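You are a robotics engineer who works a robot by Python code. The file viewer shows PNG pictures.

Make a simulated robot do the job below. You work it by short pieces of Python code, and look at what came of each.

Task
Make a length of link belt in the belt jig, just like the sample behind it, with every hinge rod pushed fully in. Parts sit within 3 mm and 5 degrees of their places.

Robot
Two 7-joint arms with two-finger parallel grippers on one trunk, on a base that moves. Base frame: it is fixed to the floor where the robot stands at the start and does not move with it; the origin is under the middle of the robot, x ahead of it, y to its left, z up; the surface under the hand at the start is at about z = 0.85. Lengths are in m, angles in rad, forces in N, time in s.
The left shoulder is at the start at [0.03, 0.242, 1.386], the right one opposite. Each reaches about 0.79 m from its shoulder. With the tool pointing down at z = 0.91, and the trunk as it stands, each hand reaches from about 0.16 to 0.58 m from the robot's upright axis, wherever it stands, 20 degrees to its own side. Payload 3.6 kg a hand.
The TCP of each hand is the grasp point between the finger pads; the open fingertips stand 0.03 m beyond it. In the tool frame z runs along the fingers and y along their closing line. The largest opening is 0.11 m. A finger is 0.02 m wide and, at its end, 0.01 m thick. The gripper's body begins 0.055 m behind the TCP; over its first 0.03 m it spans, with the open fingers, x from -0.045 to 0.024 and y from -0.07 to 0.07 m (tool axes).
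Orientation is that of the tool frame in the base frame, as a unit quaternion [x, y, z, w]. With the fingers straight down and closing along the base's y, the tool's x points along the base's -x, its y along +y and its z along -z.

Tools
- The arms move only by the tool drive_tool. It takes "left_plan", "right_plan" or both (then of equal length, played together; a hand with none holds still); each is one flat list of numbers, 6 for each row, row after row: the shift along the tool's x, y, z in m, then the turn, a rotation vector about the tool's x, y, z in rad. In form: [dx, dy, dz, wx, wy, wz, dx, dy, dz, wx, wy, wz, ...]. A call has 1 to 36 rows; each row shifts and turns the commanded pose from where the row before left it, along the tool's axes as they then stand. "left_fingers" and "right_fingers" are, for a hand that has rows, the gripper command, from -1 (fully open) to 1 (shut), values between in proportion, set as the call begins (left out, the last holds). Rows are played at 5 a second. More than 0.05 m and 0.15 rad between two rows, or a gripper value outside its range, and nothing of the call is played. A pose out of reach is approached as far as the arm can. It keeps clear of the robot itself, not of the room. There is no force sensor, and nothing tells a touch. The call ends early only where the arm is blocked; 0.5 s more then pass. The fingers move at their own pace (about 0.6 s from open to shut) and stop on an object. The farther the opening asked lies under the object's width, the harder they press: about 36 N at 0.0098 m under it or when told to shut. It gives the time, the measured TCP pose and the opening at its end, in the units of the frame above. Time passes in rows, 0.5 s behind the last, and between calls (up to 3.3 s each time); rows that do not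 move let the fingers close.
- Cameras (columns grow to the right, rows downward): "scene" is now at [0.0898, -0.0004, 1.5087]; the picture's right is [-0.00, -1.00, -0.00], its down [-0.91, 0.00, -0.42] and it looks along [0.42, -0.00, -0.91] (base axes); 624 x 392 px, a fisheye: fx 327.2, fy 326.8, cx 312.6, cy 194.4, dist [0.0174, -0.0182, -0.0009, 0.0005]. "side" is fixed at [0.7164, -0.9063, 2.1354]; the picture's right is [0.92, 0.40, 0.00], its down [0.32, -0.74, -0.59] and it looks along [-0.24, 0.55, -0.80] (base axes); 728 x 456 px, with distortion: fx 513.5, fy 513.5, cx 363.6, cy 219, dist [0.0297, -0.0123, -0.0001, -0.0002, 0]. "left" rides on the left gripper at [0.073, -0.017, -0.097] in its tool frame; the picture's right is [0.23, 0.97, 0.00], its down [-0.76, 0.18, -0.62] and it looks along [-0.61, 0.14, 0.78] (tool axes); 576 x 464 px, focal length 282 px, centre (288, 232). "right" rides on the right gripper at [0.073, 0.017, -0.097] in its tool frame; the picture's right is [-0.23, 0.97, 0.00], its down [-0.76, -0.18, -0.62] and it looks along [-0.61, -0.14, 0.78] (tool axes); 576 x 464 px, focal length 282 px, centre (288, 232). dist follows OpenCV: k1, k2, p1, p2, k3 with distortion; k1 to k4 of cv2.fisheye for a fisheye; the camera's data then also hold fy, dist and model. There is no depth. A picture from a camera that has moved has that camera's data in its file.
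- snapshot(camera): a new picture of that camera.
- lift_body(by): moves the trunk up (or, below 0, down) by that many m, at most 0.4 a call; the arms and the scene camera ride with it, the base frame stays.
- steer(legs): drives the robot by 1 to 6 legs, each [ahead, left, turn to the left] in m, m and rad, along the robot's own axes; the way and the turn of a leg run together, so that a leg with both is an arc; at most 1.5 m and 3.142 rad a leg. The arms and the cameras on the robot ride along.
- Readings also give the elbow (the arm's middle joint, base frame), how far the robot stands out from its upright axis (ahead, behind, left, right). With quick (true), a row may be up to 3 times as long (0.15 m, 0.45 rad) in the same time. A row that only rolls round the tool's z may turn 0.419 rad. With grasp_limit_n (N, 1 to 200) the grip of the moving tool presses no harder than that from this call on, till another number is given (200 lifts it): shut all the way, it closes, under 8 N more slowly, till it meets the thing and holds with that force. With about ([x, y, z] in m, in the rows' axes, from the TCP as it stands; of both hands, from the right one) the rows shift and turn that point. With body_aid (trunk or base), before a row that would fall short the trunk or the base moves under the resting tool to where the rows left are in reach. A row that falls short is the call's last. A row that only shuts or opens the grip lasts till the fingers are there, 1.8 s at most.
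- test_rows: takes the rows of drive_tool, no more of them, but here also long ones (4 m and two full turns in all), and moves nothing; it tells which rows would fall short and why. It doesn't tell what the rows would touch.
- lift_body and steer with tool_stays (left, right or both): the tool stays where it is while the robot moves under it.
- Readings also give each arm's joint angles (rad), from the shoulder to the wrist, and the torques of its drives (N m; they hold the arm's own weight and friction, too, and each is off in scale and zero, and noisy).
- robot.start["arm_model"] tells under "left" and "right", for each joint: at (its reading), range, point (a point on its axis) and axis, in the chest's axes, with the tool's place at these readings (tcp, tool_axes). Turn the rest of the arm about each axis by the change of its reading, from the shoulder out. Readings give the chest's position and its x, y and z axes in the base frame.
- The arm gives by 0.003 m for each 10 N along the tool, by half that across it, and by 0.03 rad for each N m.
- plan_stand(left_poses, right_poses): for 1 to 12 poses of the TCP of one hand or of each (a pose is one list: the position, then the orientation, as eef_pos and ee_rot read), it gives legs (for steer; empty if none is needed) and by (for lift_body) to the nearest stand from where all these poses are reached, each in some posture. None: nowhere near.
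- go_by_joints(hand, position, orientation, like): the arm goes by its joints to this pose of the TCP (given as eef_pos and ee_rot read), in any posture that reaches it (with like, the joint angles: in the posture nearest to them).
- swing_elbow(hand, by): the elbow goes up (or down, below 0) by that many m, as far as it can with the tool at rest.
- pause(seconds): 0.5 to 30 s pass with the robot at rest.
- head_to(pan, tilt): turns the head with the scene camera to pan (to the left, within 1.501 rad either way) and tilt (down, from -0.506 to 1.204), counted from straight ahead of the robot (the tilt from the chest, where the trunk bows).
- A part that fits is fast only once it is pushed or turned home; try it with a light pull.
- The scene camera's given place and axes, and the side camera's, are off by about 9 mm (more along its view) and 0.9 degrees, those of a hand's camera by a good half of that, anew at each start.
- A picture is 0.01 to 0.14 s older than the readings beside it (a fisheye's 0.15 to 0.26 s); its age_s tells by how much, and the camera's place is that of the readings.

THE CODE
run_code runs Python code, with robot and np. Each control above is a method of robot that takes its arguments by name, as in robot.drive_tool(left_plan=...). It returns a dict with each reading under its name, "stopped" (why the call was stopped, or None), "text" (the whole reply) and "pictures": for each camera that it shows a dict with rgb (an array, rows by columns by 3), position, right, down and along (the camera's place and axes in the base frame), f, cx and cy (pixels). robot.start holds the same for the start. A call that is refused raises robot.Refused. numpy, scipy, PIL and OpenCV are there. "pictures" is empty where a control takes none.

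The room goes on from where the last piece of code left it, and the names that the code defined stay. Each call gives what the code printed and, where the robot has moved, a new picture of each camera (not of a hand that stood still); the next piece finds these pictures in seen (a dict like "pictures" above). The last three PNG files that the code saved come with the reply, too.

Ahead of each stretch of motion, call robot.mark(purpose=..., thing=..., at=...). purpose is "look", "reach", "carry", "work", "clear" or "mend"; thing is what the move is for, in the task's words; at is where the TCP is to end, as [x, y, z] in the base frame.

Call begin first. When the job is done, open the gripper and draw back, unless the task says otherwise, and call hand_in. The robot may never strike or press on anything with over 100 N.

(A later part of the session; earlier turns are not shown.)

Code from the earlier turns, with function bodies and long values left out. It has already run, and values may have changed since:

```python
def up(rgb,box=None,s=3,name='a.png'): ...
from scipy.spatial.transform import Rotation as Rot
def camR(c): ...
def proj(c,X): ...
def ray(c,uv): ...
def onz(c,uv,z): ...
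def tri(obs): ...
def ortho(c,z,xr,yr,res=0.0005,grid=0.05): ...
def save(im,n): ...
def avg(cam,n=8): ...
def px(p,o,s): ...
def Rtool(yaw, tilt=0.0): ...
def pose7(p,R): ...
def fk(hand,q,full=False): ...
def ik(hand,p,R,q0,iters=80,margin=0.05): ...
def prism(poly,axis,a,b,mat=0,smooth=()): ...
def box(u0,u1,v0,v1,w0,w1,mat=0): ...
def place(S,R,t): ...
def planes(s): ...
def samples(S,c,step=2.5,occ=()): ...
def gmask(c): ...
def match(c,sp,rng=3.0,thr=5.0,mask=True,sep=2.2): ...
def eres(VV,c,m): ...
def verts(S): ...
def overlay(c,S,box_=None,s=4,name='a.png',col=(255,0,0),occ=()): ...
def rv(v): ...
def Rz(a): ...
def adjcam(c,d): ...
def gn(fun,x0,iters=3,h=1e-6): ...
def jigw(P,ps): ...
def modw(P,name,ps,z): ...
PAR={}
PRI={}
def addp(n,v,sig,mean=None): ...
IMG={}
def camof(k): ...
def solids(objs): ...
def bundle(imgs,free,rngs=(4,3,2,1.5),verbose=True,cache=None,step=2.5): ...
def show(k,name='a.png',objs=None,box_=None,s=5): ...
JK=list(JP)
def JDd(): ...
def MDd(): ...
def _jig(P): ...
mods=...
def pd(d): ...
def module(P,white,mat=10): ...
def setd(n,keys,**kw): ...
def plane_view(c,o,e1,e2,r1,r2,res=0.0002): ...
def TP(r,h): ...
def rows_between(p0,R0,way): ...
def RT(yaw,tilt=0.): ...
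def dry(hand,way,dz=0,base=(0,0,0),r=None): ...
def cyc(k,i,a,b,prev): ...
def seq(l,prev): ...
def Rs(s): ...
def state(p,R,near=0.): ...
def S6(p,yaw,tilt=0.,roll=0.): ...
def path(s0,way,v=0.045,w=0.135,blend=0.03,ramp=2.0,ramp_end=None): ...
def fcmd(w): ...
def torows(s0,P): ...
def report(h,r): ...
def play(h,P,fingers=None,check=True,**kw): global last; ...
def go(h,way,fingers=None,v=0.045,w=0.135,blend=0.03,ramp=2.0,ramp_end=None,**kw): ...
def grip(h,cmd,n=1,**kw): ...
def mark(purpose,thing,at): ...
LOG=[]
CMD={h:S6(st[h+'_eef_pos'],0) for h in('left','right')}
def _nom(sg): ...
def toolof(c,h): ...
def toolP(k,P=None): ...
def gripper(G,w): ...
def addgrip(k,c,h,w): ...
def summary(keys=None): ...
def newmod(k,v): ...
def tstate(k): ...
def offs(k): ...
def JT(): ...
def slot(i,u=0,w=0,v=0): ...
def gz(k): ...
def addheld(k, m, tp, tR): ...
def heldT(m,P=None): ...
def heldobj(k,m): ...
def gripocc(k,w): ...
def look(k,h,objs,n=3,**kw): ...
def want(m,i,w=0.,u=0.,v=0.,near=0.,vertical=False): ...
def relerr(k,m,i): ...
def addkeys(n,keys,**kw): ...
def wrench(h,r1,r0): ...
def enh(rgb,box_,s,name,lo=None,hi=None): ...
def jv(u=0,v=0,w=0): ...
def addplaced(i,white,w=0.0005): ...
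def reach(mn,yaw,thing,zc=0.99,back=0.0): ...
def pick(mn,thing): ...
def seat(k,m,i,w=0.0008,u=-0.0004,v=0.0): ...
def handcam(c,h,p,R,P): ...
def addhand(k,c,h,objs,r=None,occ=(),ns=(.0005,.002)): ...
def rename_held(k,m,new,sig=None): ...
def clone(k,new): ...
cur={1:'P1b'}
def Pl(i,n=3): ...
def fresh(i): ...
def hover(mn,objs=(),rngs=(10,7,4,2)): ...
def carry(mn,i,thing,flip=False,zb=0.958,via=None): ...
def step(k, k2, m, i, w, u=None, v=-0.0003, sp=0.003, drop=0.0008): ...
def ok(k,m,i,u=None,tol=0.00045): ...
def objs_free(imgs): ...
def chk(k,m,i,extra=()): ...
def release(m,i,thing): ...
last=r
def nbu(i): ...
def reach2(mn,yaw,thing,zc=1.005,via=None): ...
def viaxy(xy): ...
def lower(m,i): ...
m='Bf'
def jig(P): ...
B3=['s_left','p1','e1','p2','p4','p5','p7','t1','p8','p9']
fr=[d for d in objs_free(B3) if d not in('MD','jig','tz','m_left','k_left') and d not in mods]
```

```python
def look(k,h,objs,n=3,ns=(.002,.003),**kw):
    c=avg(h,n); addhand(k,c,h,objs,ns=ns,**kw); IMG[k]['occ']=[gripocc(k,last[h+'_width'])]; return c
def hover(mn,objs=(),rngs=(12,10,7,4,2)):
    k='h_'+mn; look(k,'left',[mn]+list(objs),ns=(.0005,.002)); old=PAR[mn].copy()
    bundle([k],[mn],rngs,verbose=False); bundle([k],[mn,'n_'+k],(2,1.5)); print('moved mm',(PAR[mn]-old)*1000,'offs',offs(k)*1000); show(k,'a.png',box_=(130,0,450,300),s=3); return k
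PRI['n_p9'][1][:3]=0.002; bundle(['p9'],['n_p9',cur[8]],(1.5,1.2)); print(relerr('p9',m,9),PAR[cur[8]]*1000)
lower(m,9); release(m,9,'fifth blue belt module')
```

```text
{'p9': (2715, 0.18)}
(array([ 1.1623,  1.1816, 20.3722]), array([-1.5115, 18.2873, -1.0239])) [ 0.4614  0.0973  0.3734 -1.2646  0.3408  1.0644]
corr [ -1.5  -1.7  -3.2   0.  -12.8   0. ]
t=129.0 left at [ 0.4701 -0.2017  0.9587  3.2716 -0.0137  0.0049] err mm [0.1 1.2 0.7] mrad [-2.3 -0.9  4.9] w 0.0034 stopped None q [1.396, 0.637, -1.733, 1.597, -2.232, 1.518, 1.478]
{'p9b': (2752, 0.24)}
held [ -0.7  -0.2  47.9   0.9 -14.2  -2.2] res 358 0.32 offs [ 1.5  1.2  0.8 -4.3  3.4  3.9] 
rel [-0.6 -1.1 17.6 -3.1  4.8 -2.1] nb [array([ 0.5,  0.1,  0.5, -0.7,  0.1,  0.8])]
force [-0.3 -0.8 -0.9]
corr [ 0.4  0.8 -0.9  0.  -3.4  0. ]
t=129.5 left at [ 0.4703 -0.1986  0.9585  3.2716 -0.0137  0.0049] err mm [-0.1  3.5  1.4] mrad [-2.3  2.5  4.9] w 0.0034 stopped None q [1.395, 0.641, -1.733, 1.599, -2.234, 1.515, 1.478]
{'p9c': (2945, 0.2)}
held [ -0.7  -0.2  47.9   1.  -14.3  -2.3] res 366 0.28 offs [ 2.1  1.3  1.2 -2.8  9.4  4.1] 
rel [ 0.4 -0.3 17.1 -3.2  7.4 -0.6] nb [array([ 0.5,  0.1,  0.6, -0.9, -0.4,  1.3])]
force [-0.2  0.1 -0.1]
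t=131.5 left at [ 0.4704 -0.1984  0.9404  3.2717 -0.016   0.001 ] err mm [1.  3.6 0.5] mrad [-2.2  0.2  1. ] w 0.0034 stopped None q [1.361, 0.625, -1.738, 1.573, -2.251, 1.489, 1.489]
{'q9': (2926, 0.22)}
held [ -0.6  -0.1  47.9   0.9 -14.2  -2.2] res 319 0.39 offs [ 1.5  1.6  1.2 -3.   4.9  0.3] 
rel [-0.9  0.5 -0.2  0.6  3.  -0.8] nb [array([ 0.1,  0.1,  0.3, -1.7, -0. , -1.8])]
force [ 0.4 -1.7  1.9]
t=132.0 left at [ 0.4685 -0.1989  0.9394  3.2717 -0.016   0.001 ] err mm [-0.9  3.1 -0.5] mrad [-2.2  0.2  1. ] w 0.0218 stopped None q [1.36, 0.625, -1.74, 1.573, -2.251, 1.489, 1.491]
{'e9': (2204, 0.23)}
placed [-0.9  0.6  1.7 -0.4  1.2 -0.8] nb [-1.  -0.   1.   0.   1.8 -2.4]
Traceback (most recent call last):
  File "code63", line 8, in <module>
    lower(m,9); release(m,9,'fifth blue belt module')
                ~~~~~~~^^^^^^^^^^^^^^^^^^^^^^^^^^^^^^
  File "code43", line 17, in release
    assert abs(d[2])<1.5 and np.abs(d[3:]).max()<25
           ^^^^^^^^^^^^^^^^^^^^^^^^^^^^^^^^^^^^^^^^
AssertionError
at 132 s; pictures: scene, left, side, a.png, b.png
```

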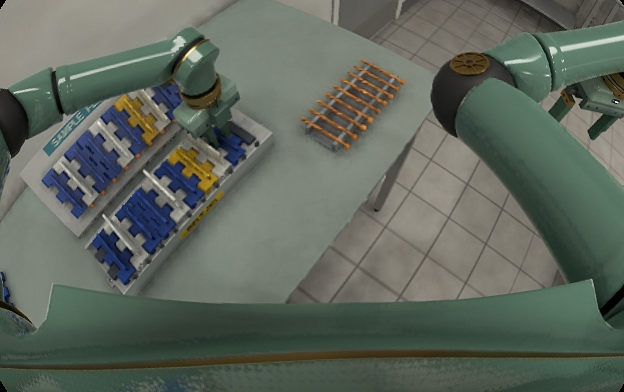

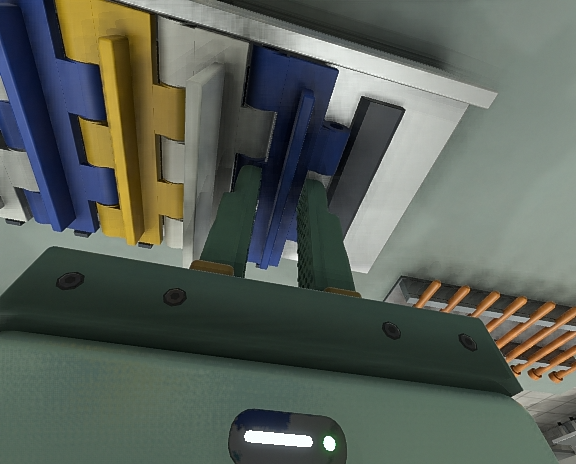

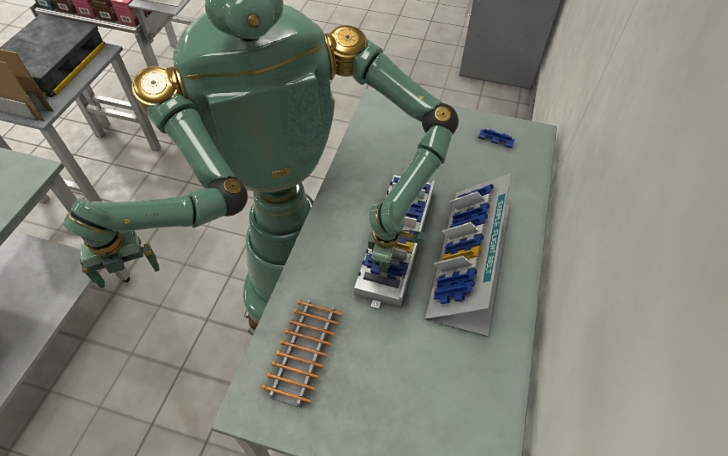

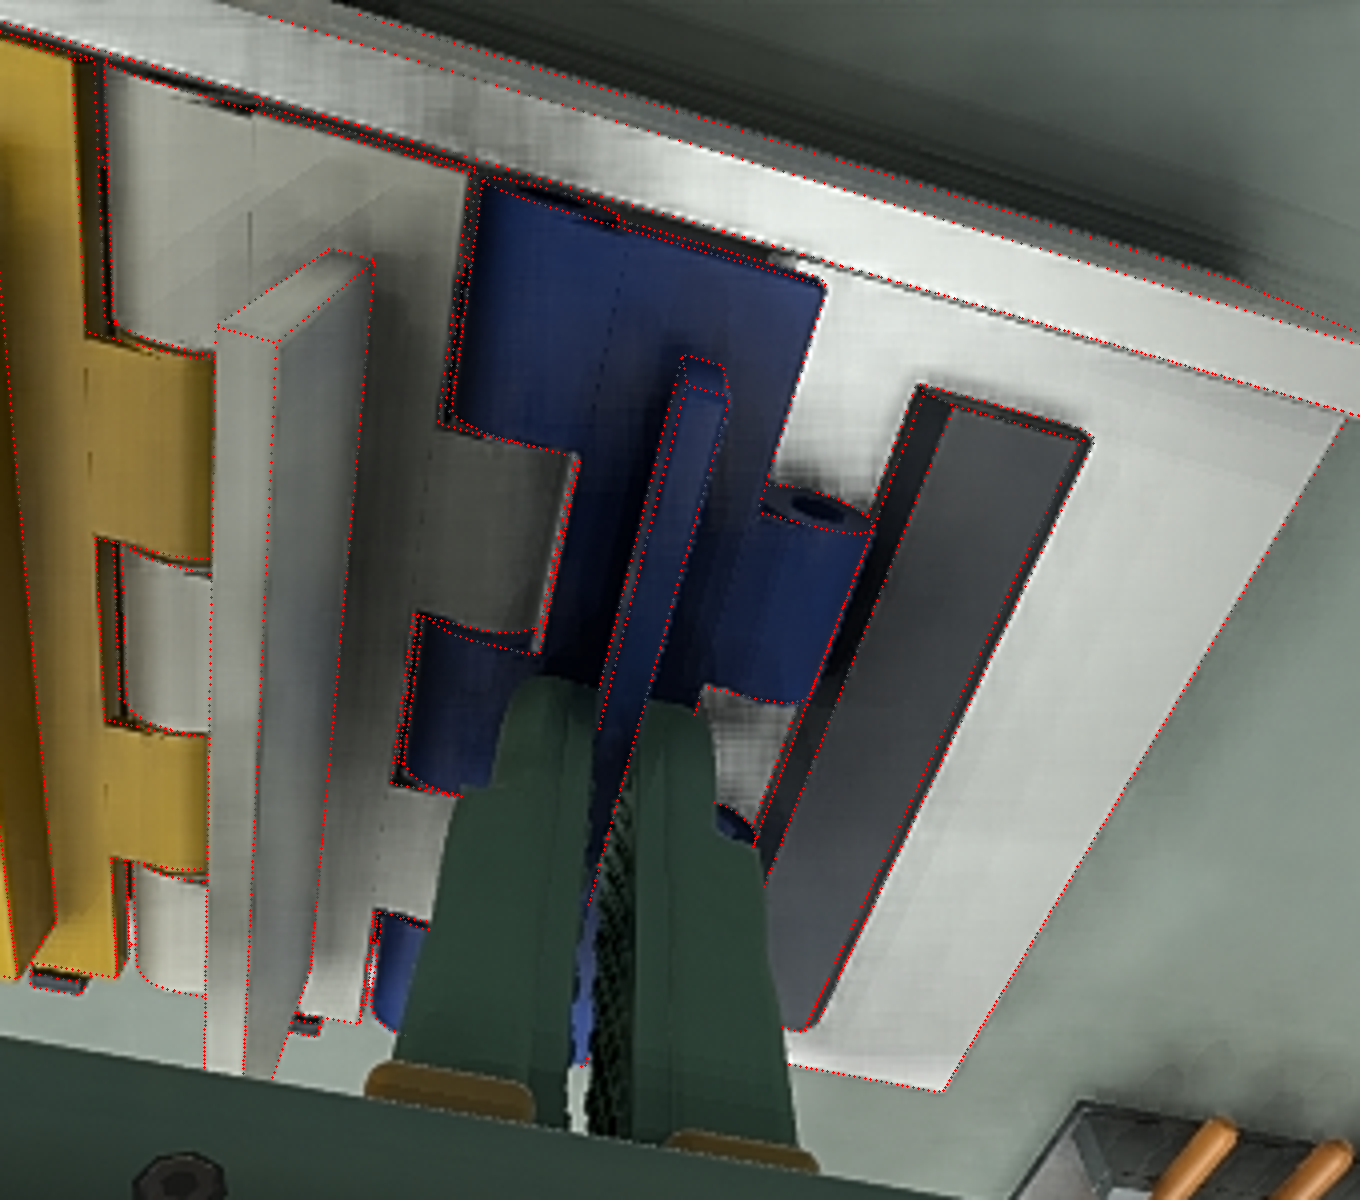

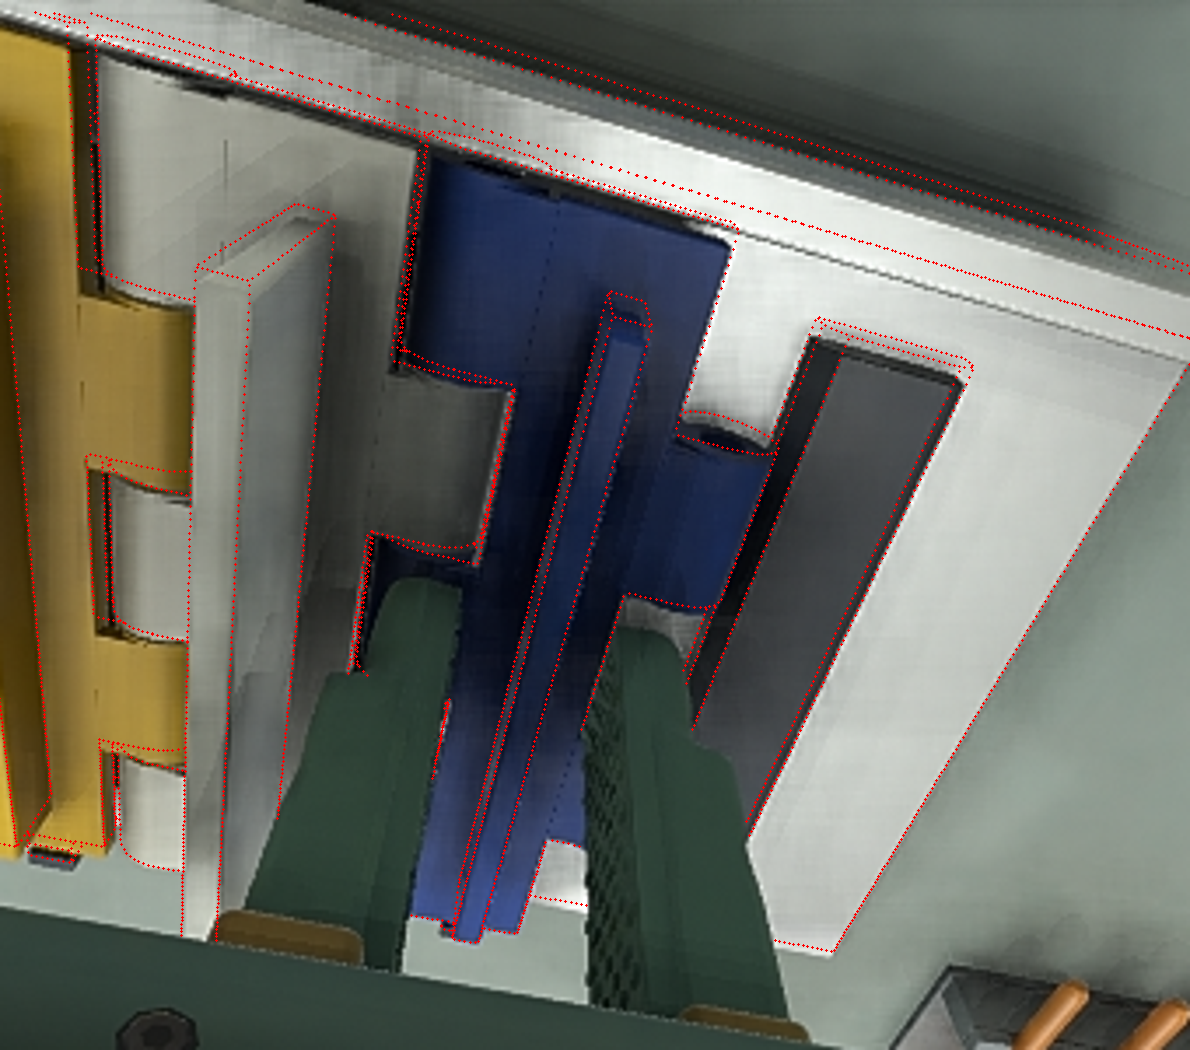

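```python
def initn(k,s):
    p,R=IMG[k]['tool']; PAR['n_'+k][:]=np.r_[s[:3]-p,Rot.from_matrix(Rs(s)@R.T).as_rotvec()]
initn('e9',tstate('q9')); PAR['P9'][:]=np.array([-0.9,0.5,0,0,0,0])/1000; PAR[cur[8]][:]=np.array([0.1,0.1,0.3,0,0,0])/1000
bundle(['e9'],['n_e9'],(2,1.5)); bundle(['e9'],['n_e9','P9',cur[8]],(1.5,1.2)); print(PAR['P9']*1000,PAR[cur[8]]*1000); show('e9','b.png',box_=(130,0,470,300),s=3.5)
assert abs(PAR['P9'][2])<0.0012
reach2('Be',179,'last blue belt module',via=(0.47,0.2),zc=1.008); hover('Be')
```

```text
{'e9': (2984, 0.26)}
{'e9': (2940, 0.24)}
[-0.3523  0.4562  0.3193 -2.3485 -0.5852  0.5744] [ 0.0915  0.1599  0.2904 -1.2203  0.3943 -2.4392]
t=136.7 left at [ 0.6148  0.4819  0.9239  3.1176 -0.0061  0.0079] err mm [ 0.1  5.5 -2.3] mrad [-4.8 -6.1  7.9] w 0.0218 stopped None q [1.655, 1.716, -2.566, 0.862, -1.079, 1.037, -0.658]
{'h_Be': (496, 0.35)}
moved mm [-1.5005 -3.1252  0.8839] offs [-0.7158  2.6864 -0.9634 -3.1532 -4.2888  8.1957]
at 137 s; pictures: scene, left, side, b.png, a.png
```

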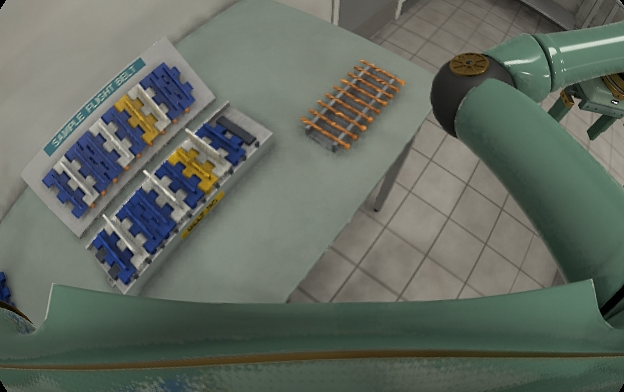

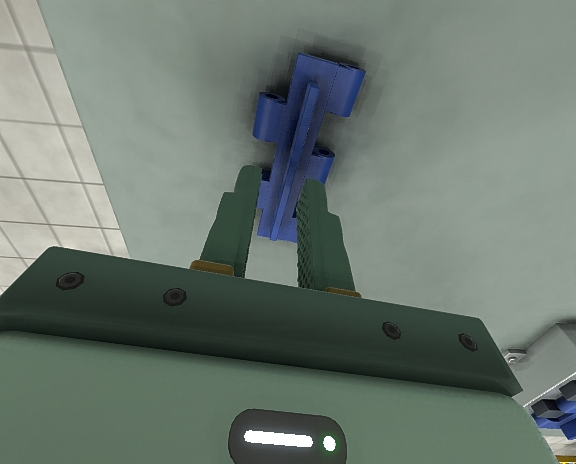

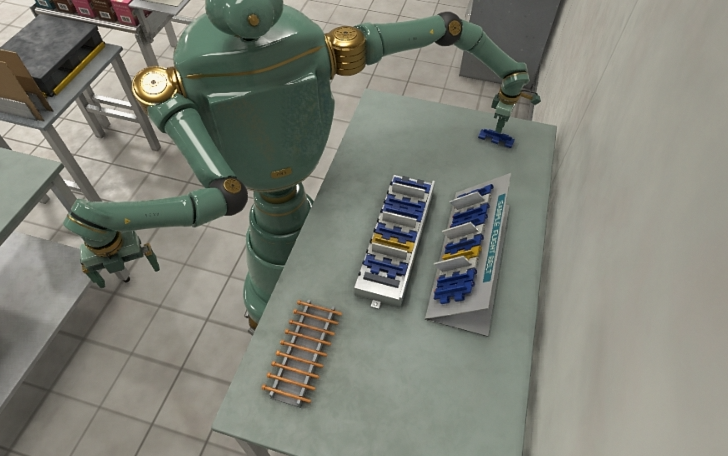

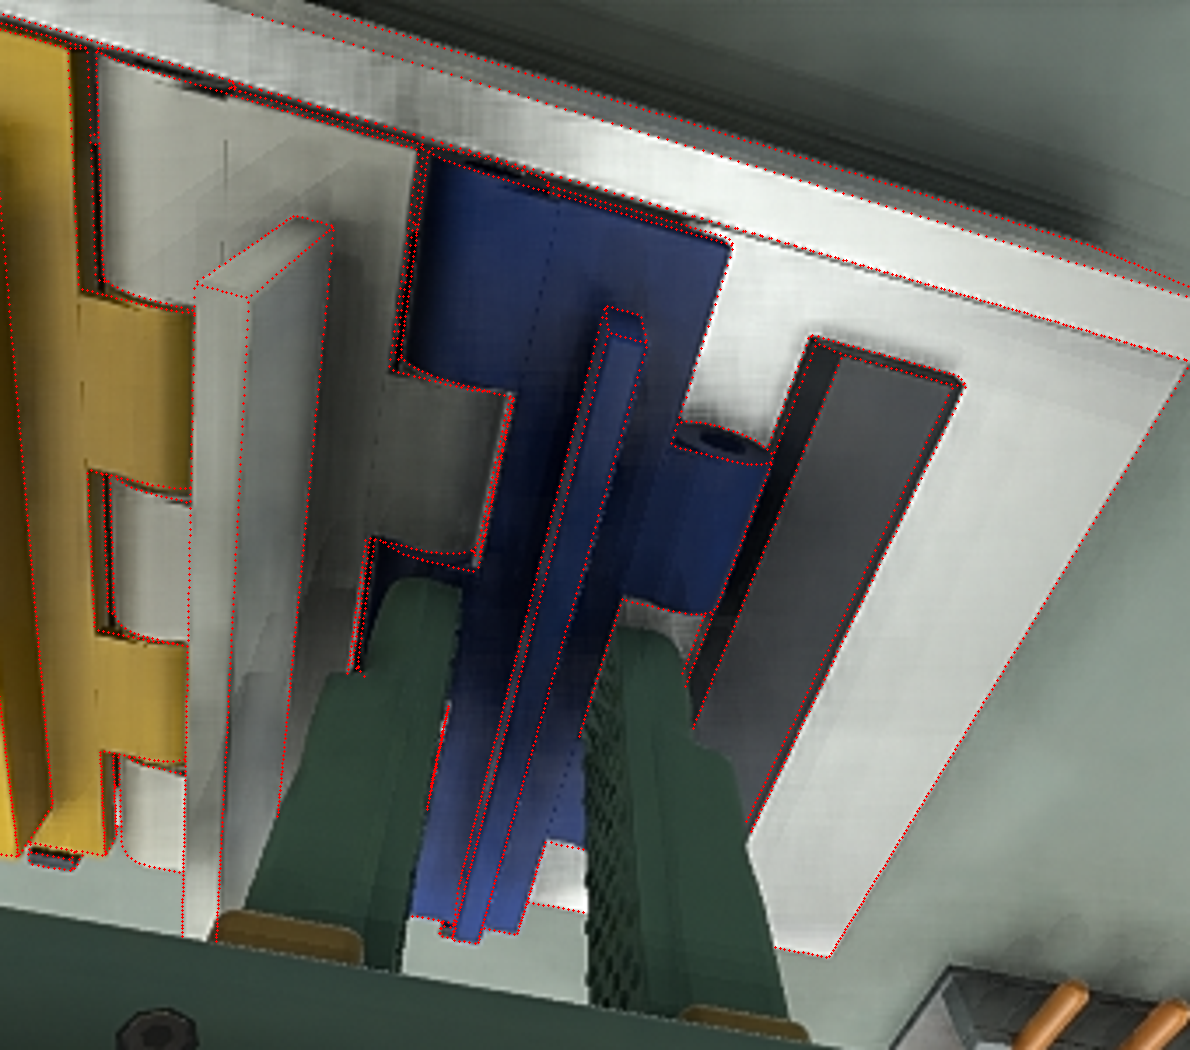

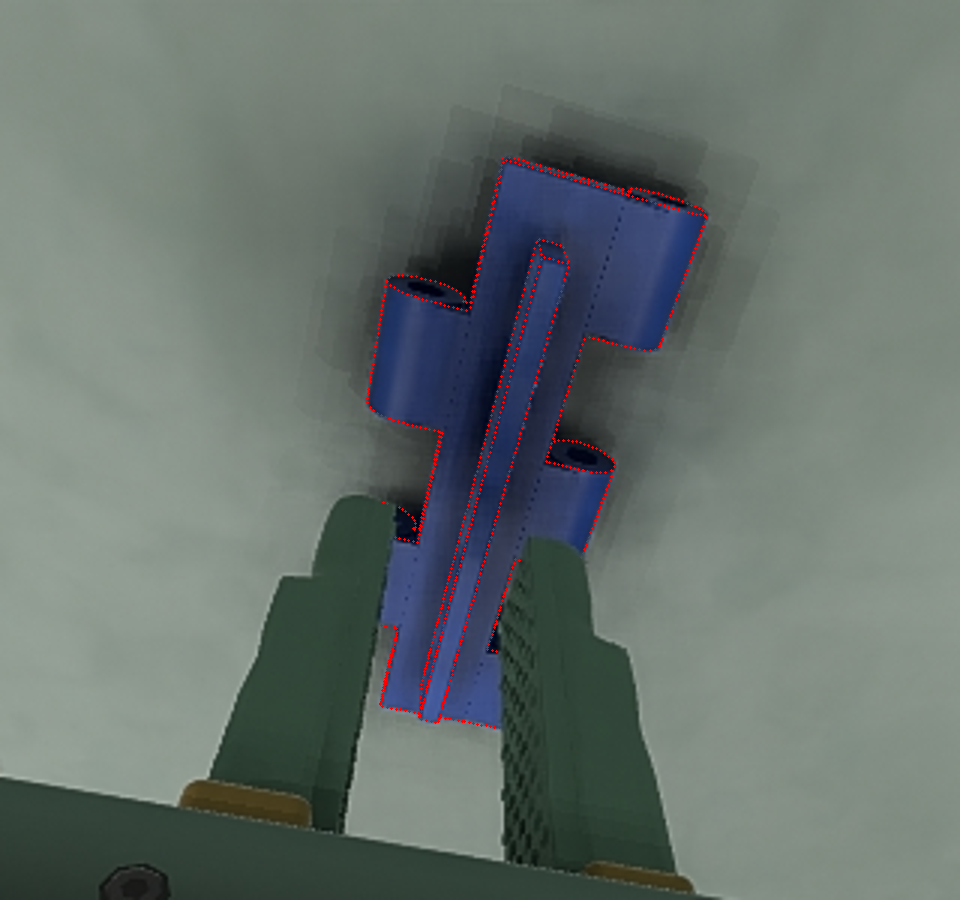

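```python
_look=look; PREV={}
def look(k,h,objs,n=3,ns=(.002,.003),**kw):
    c=_look(k,h,objs,n,ns,**kw); pk=PREV.get(h)
    if pk and np.linalg.norm(IMG[pk]['cmd'][:3]-CMD[h][:3])<0.025 and 'jig' in objs and 'jig' in IMG[pk]['objs']: 
        s=CMD[h]+offs(pk); s2=tstate(k); s[2]=s2[2]; initn(k,s)
    PREV[h]=k; return c
m='Be'; pick(m,'last blue belt module'); carry(m,10,'last blue belt module',flip=False,zb=0.962,via=viaxy((0.47,0.22)))
```

```text
t=137.8 left at [ 0.6149  0.4747  0.8957  3.1196 -0.0061  0.0079] err mm [ 1.1  3.6 -1.3] mrad [-3.7 -6.1  7.9] w 0.0218 stopped None q [1.248, 1.531, -2.58, 0.801, -0.48, 0.897, -0.836]
t=138.3 left at [ 0.615   0.4745  0.8958  3.1176 -0.004   0.004 ] err mm [ 1.2  3.4 -1.2] mrad [-5.7 -4.   4. ] w 0.0038 stopped None q [1.244, 1.529, -2.58, 0.799, -0.478, 0.897, -0.836]
t=144.3 left at [ 0.4765 -0.2357  0.9612  0.1321  0.0056 -0.0064] err mm [-0.   3.2 -0. ] mrad [-0.3  5.6 -6.4] w 0.0038 stopped None q [1.258, 0.532, -1.492, 1.431, -2.395, 1.693, -1.831]
{'p10': (2488, 0.33)}
held [ 0.4 -0.1 47.1  0.1 -1.3 -4.3] res 374 0.28 offs [ 0.9  2.   0.3  1.7  4.2 -2. ] 
rel [ 0.7  1.2 21.1 -2.1 -5.5  6. ] nb [array([-0.5,  0.4, -0.4, -2.7,  0.7, -1.1])]
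at 144 s; pictures: scene, left, side, a.png
```

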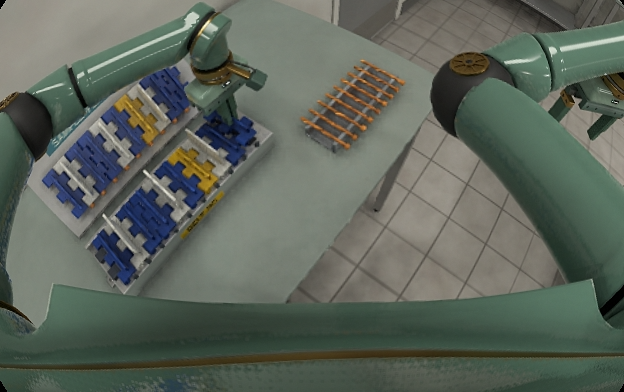

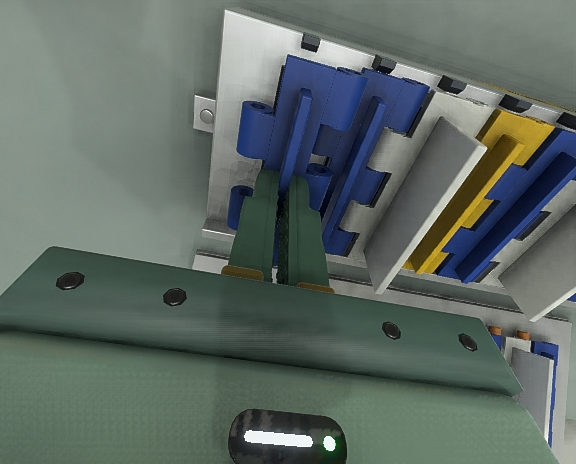

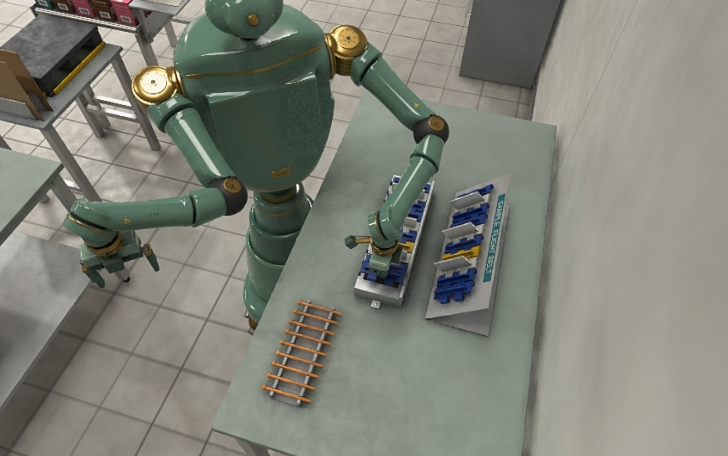

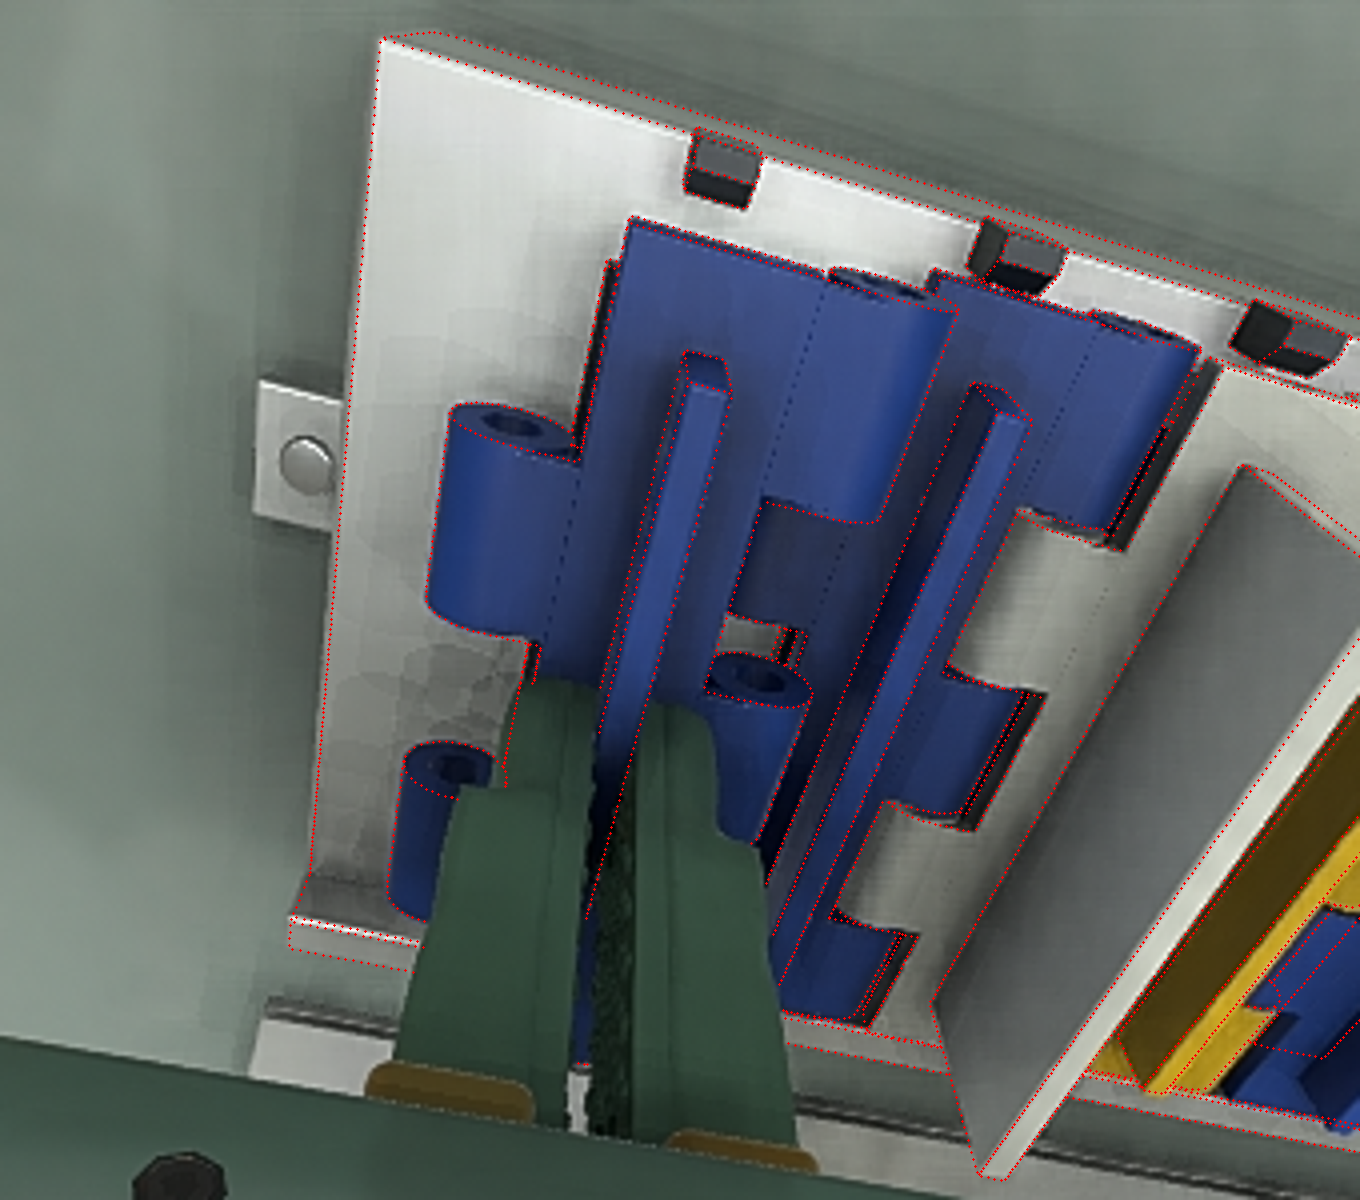

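```python
def Pl(i,n=6): return ['jig']+[cur.get(j,'P%d'%j) for j in range(max(1,i-n),i)]
IMG['p10']['objs']=Pl(10)+['H_p10']; bundle(['p10'],['n_p10','hd_Be']+Pl(10)[-3:],(2,1.5,1.2)); print(relerr('p10',m,10),PAR[cur[9]]*1000)
lower(m,10); release(m,10,'last blue belt module')
```

```text
{'p10': (2778, 0.22)}
(array([ 0.6208,  1.2361, 21.1934]), array([-3.9404, -4.8534,  5.0296])) [-0.595   0.3263 -0.0542 -2.8101  0.5253 -2.1254]
corr [-0.9 -1.7 -4.  -3.5 -3.4  0. ]
t=145.2 left at [ 0.4739 -0.2386  0.9569  0.1261  0.0017 -0.0041] err mm [-1.7  2.  -0.3] mrad [-2.7  5.1 -4.1] w 0.0038 stopped None q [1.251, 0.522, -1.496, 1.419, -2.395, 1.684, -1.834]
{'p10b': (2751, 0.22)}
held [ 0.4 -0.  47.1  0.3 -1.5 -4.2] res 374 0.29 offs [-0.1  2.1 -0.2 -3.5  5.6 -2.6] 
rel [-1.5 -0.1 16.6 -2.8 -3.6 -2.9] nb [array([-0.5,  0.4, -0.1, -2.9,  0.4, -0.5])]
force [ 0.1 -0.   0.3]
corr [ 0.9 -0.1  0.1  0.   0.   0. ]
t=145.7 left at [ 0.4762 -0.2371  0.9575  0.1261  0.0017 -0.0041] err mm [-0.3  3.6  0.2] mrad [-2.7  5.1 -4.1] w 0.0038 stopped None q [1.253, 0.522, -1.496, 1.414, -2.393, 1.684, -1.84]
{'p10c': (2772, 0.22)}
held [ 0.4 -0.  47.1  0.3 -1.5 -4.2] res 373 0.24 offs [ 0.8  2.   0.1 -3.2  5.4 -3.1] 
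rel [ 0.2 -0.5 17.  -3.4 -3.5 -2.5] nb [array([-0.5,  0.4, -0.2, -2.5,  0.3, -0. ])]
force [ 0.2 -0.3 -0.2]
corr [-0.9  0.1 -0.6  0.   0.   0. ]
t=146.1 left at [ 0.4759 -0.2368  0.9579  0.1261  0.0017 -0.0041] err mm [0.3 3.8 1.1] mrad [-2.7  5.1 -4.1] w 0.0038 stopped None q [1.253, 0.524, -1.496, 1.417, -2.393, 1.684, -1.838]
{'p10d': (2765, 0.22)}
held [ 0.3 -0.  47.1  0.4 -1.6 -4.3] res 373 0.28 offs [ 1.4  2.3  0.9 -3.2  5.8 -3.5] 
rel [-0.  -0.2 17.3 -3.9 -4.  -2.5] nb [array([-0.5,  0.4, -0. , -2.7,  0.6, -0.7])]
force [ 0.1 -0.9 -0.5]
Traceback (most recent call last):
  File "code66", line 4, in <module>
    lower(m,10); release(m,10,'last blue belt module')
    ~~~~~^^^^^^
  File "code61", line 8, in lower
    assert ok(k,m,i,u,0.0005)
           ~~^^^^^^^^^^^^^^^^
AssertionError
at 146 s; pictures: scene, left, side, a.png
```

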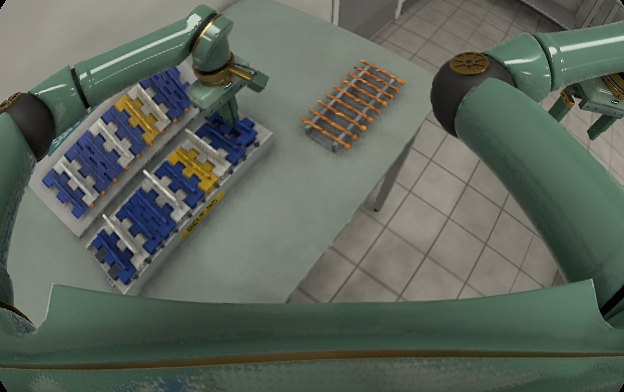

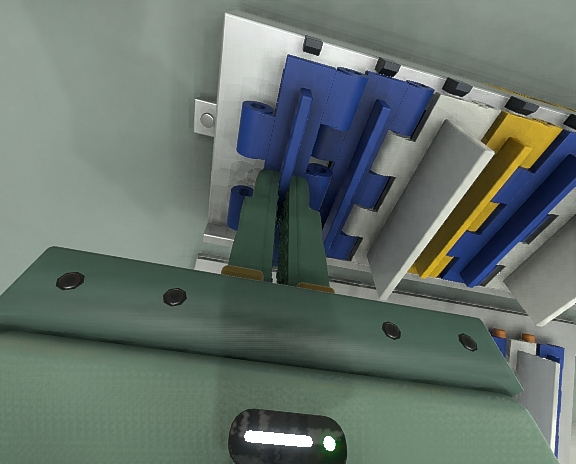

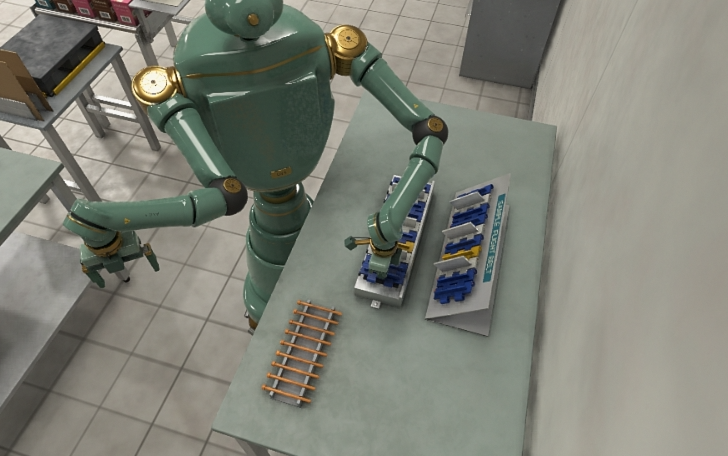

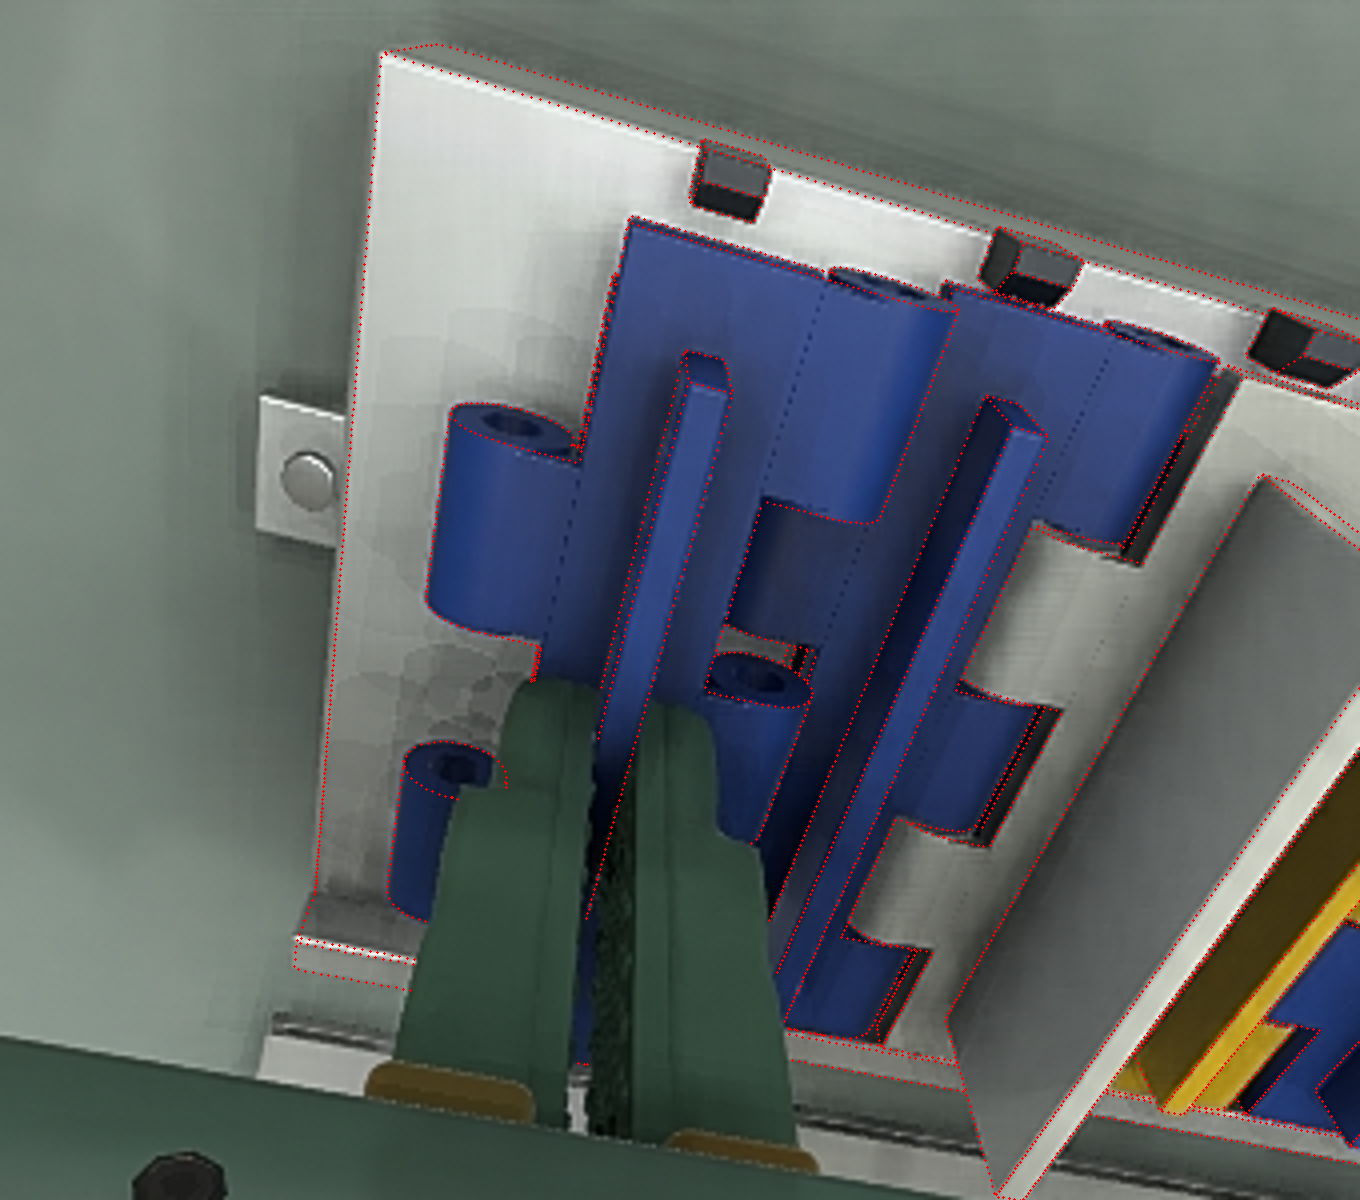

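```python
i=10; e=relerr('p10d',m,10)[0]/1000; c=CMD['left']
go('left',[c+jv(-0.0005,0,-0.0006),c+jv(-0.0006,0.0001,0.007-e[2]),c+jv(-0.0006,0.0002,-0.0001-e[2])],v=0.003,blend=0.0005,ramp=1)
chk('q10',m,10); print('force',np.round(wrench('left',LOG[-1][2],IMG['p10']['r'])[2],1)); show('q10','a.png',box_=(130,0,470,300),s=4)
e=relerr('q10',m,10); assert abs(e[0][2])<1.6 and np.abs(e[1]).max()<20
release(m,10,'last blue belt module')
```

```text
t=147.8 left at [ 0.4755 -0.2378  0.9418  0.1281 -0.0042 -0.0037] err mm [0.5 2.7 2.4] mrad [-0.7 -0.8 -3.7] w 0.0038 stopped None q [1.223, 0.51, -1.497, 1.381, -2.393, 1.648, -1.838]
{'q10': (2664, 0.22)}
held [ 0.3 -0.  47.1  0.4 -1.6 -4.3] res 375 0.19 offs [ 1.4  1.8  1.8 -1.6  0.8 -4.4] 
rel [-0.9 -0.5  0.7 -4.8  1.  -0.8] nb [array([-0.4,  0.6, -0.7, -2.6,  1.4, -1.4])]
force [2.1 0.5 4.1]
t=148.4 left at [ 0.4735 -0.2371  0.939   0.1281 -0.0042 -0.0037] err mm [-1.5  3.4 -0.4] mrad [-0.7 -0.8 -3.7] w 0.0218 stopped None q [1.222, 0.506, -1.497, 1.381, -2.393, 1.646, -1.836]
{'e10': (2678, 0.24)}
placed [-0.5 -0.2 -0.1 -3.1  0.3  2.6] nb [-0.4  0.7 -1.  -2.6  2.2 -1.7]
at 148 s; pictures: scene, left, side, a.png, b.png
```

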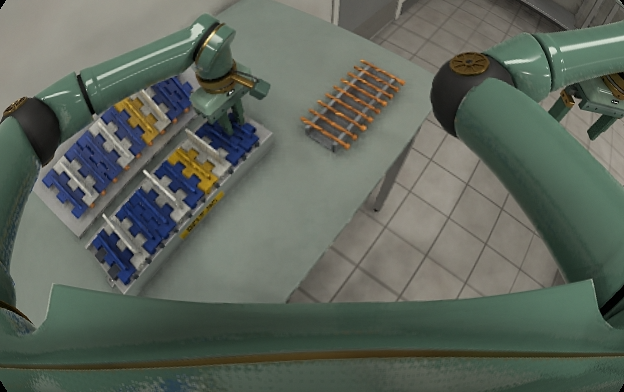

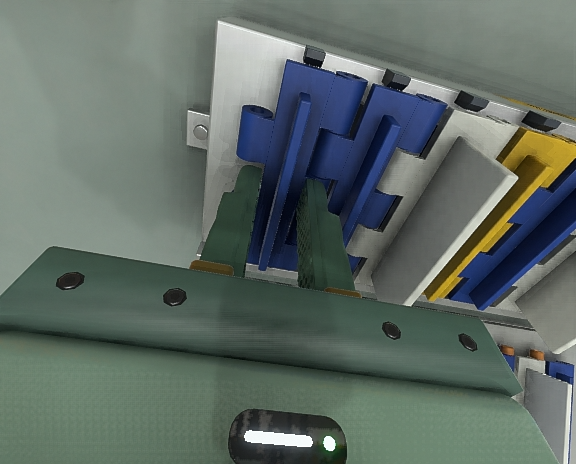

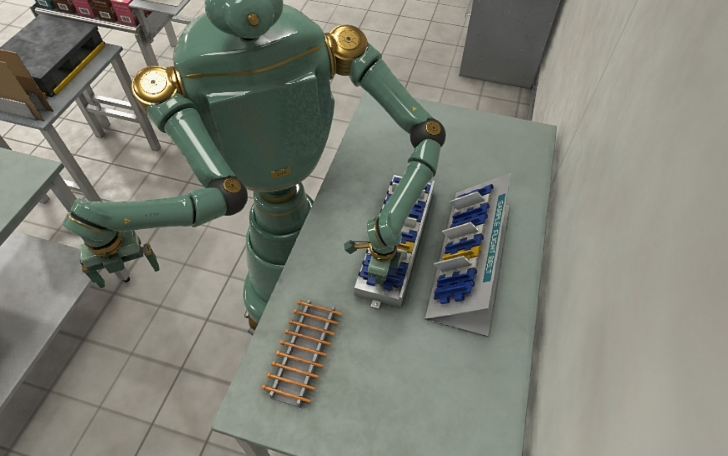

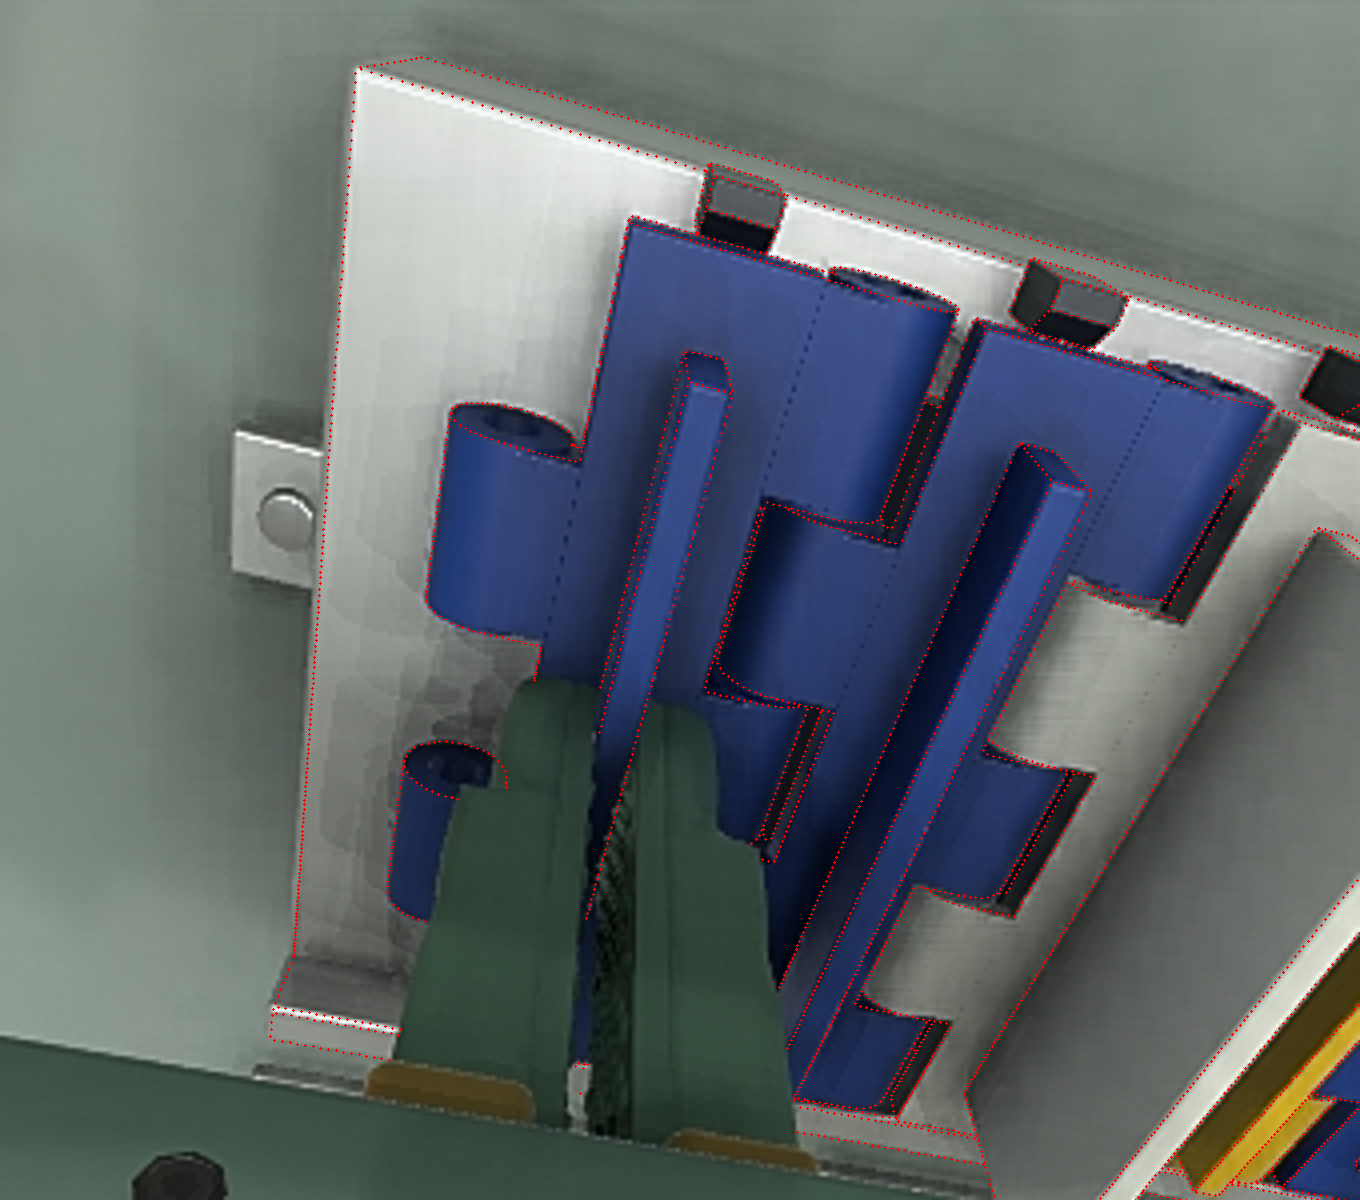

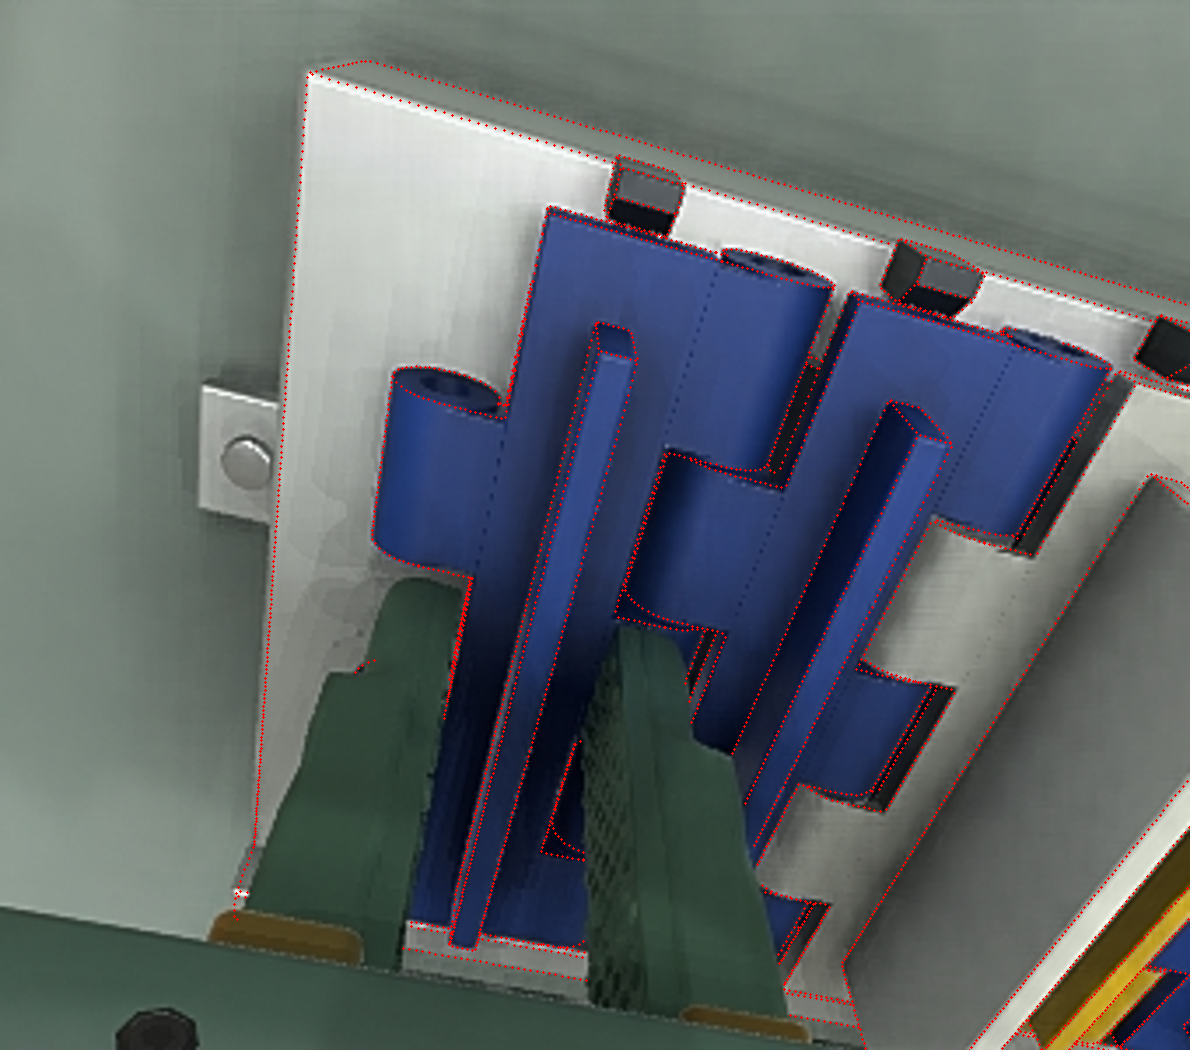

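```python
cr=camof('r1'); bundle(['r1'],['n_r1'],(3,2,1.5)); bundle(['s_right'],['n_s_right'],(3,2,1.5)); print(PAR['m_right']*1000,PAR['n_r1']*1000,PAR['n_s_right']*1000)
save(ortho(camof('r1'),0.875,(0.26,0.47),(-0.65,-0.33),0.00022,grid=0.02),'a.png')
up(IMG['r1']['c']['rgb'],(90,0,360,200),5.5,'b.png')
up(IMG['e9']['c']['rgb'],(375,265,576,395),7,'c.png')
```

```text
{'r1': (1104, 0.26)}
{'s_right': (1383, 0.26)}
[ 4.4084 -1.6694  1.3214 -1.1788  3.6093 11.9373] [ 0.4767  0.4886  0.0628  0.7702  0.349  -0.3197] [ 0.273   0.2662 -0.2763  0.0278  0.6118  0.1693]
at 148 s; pictures: a.png, b.png, c.png
```

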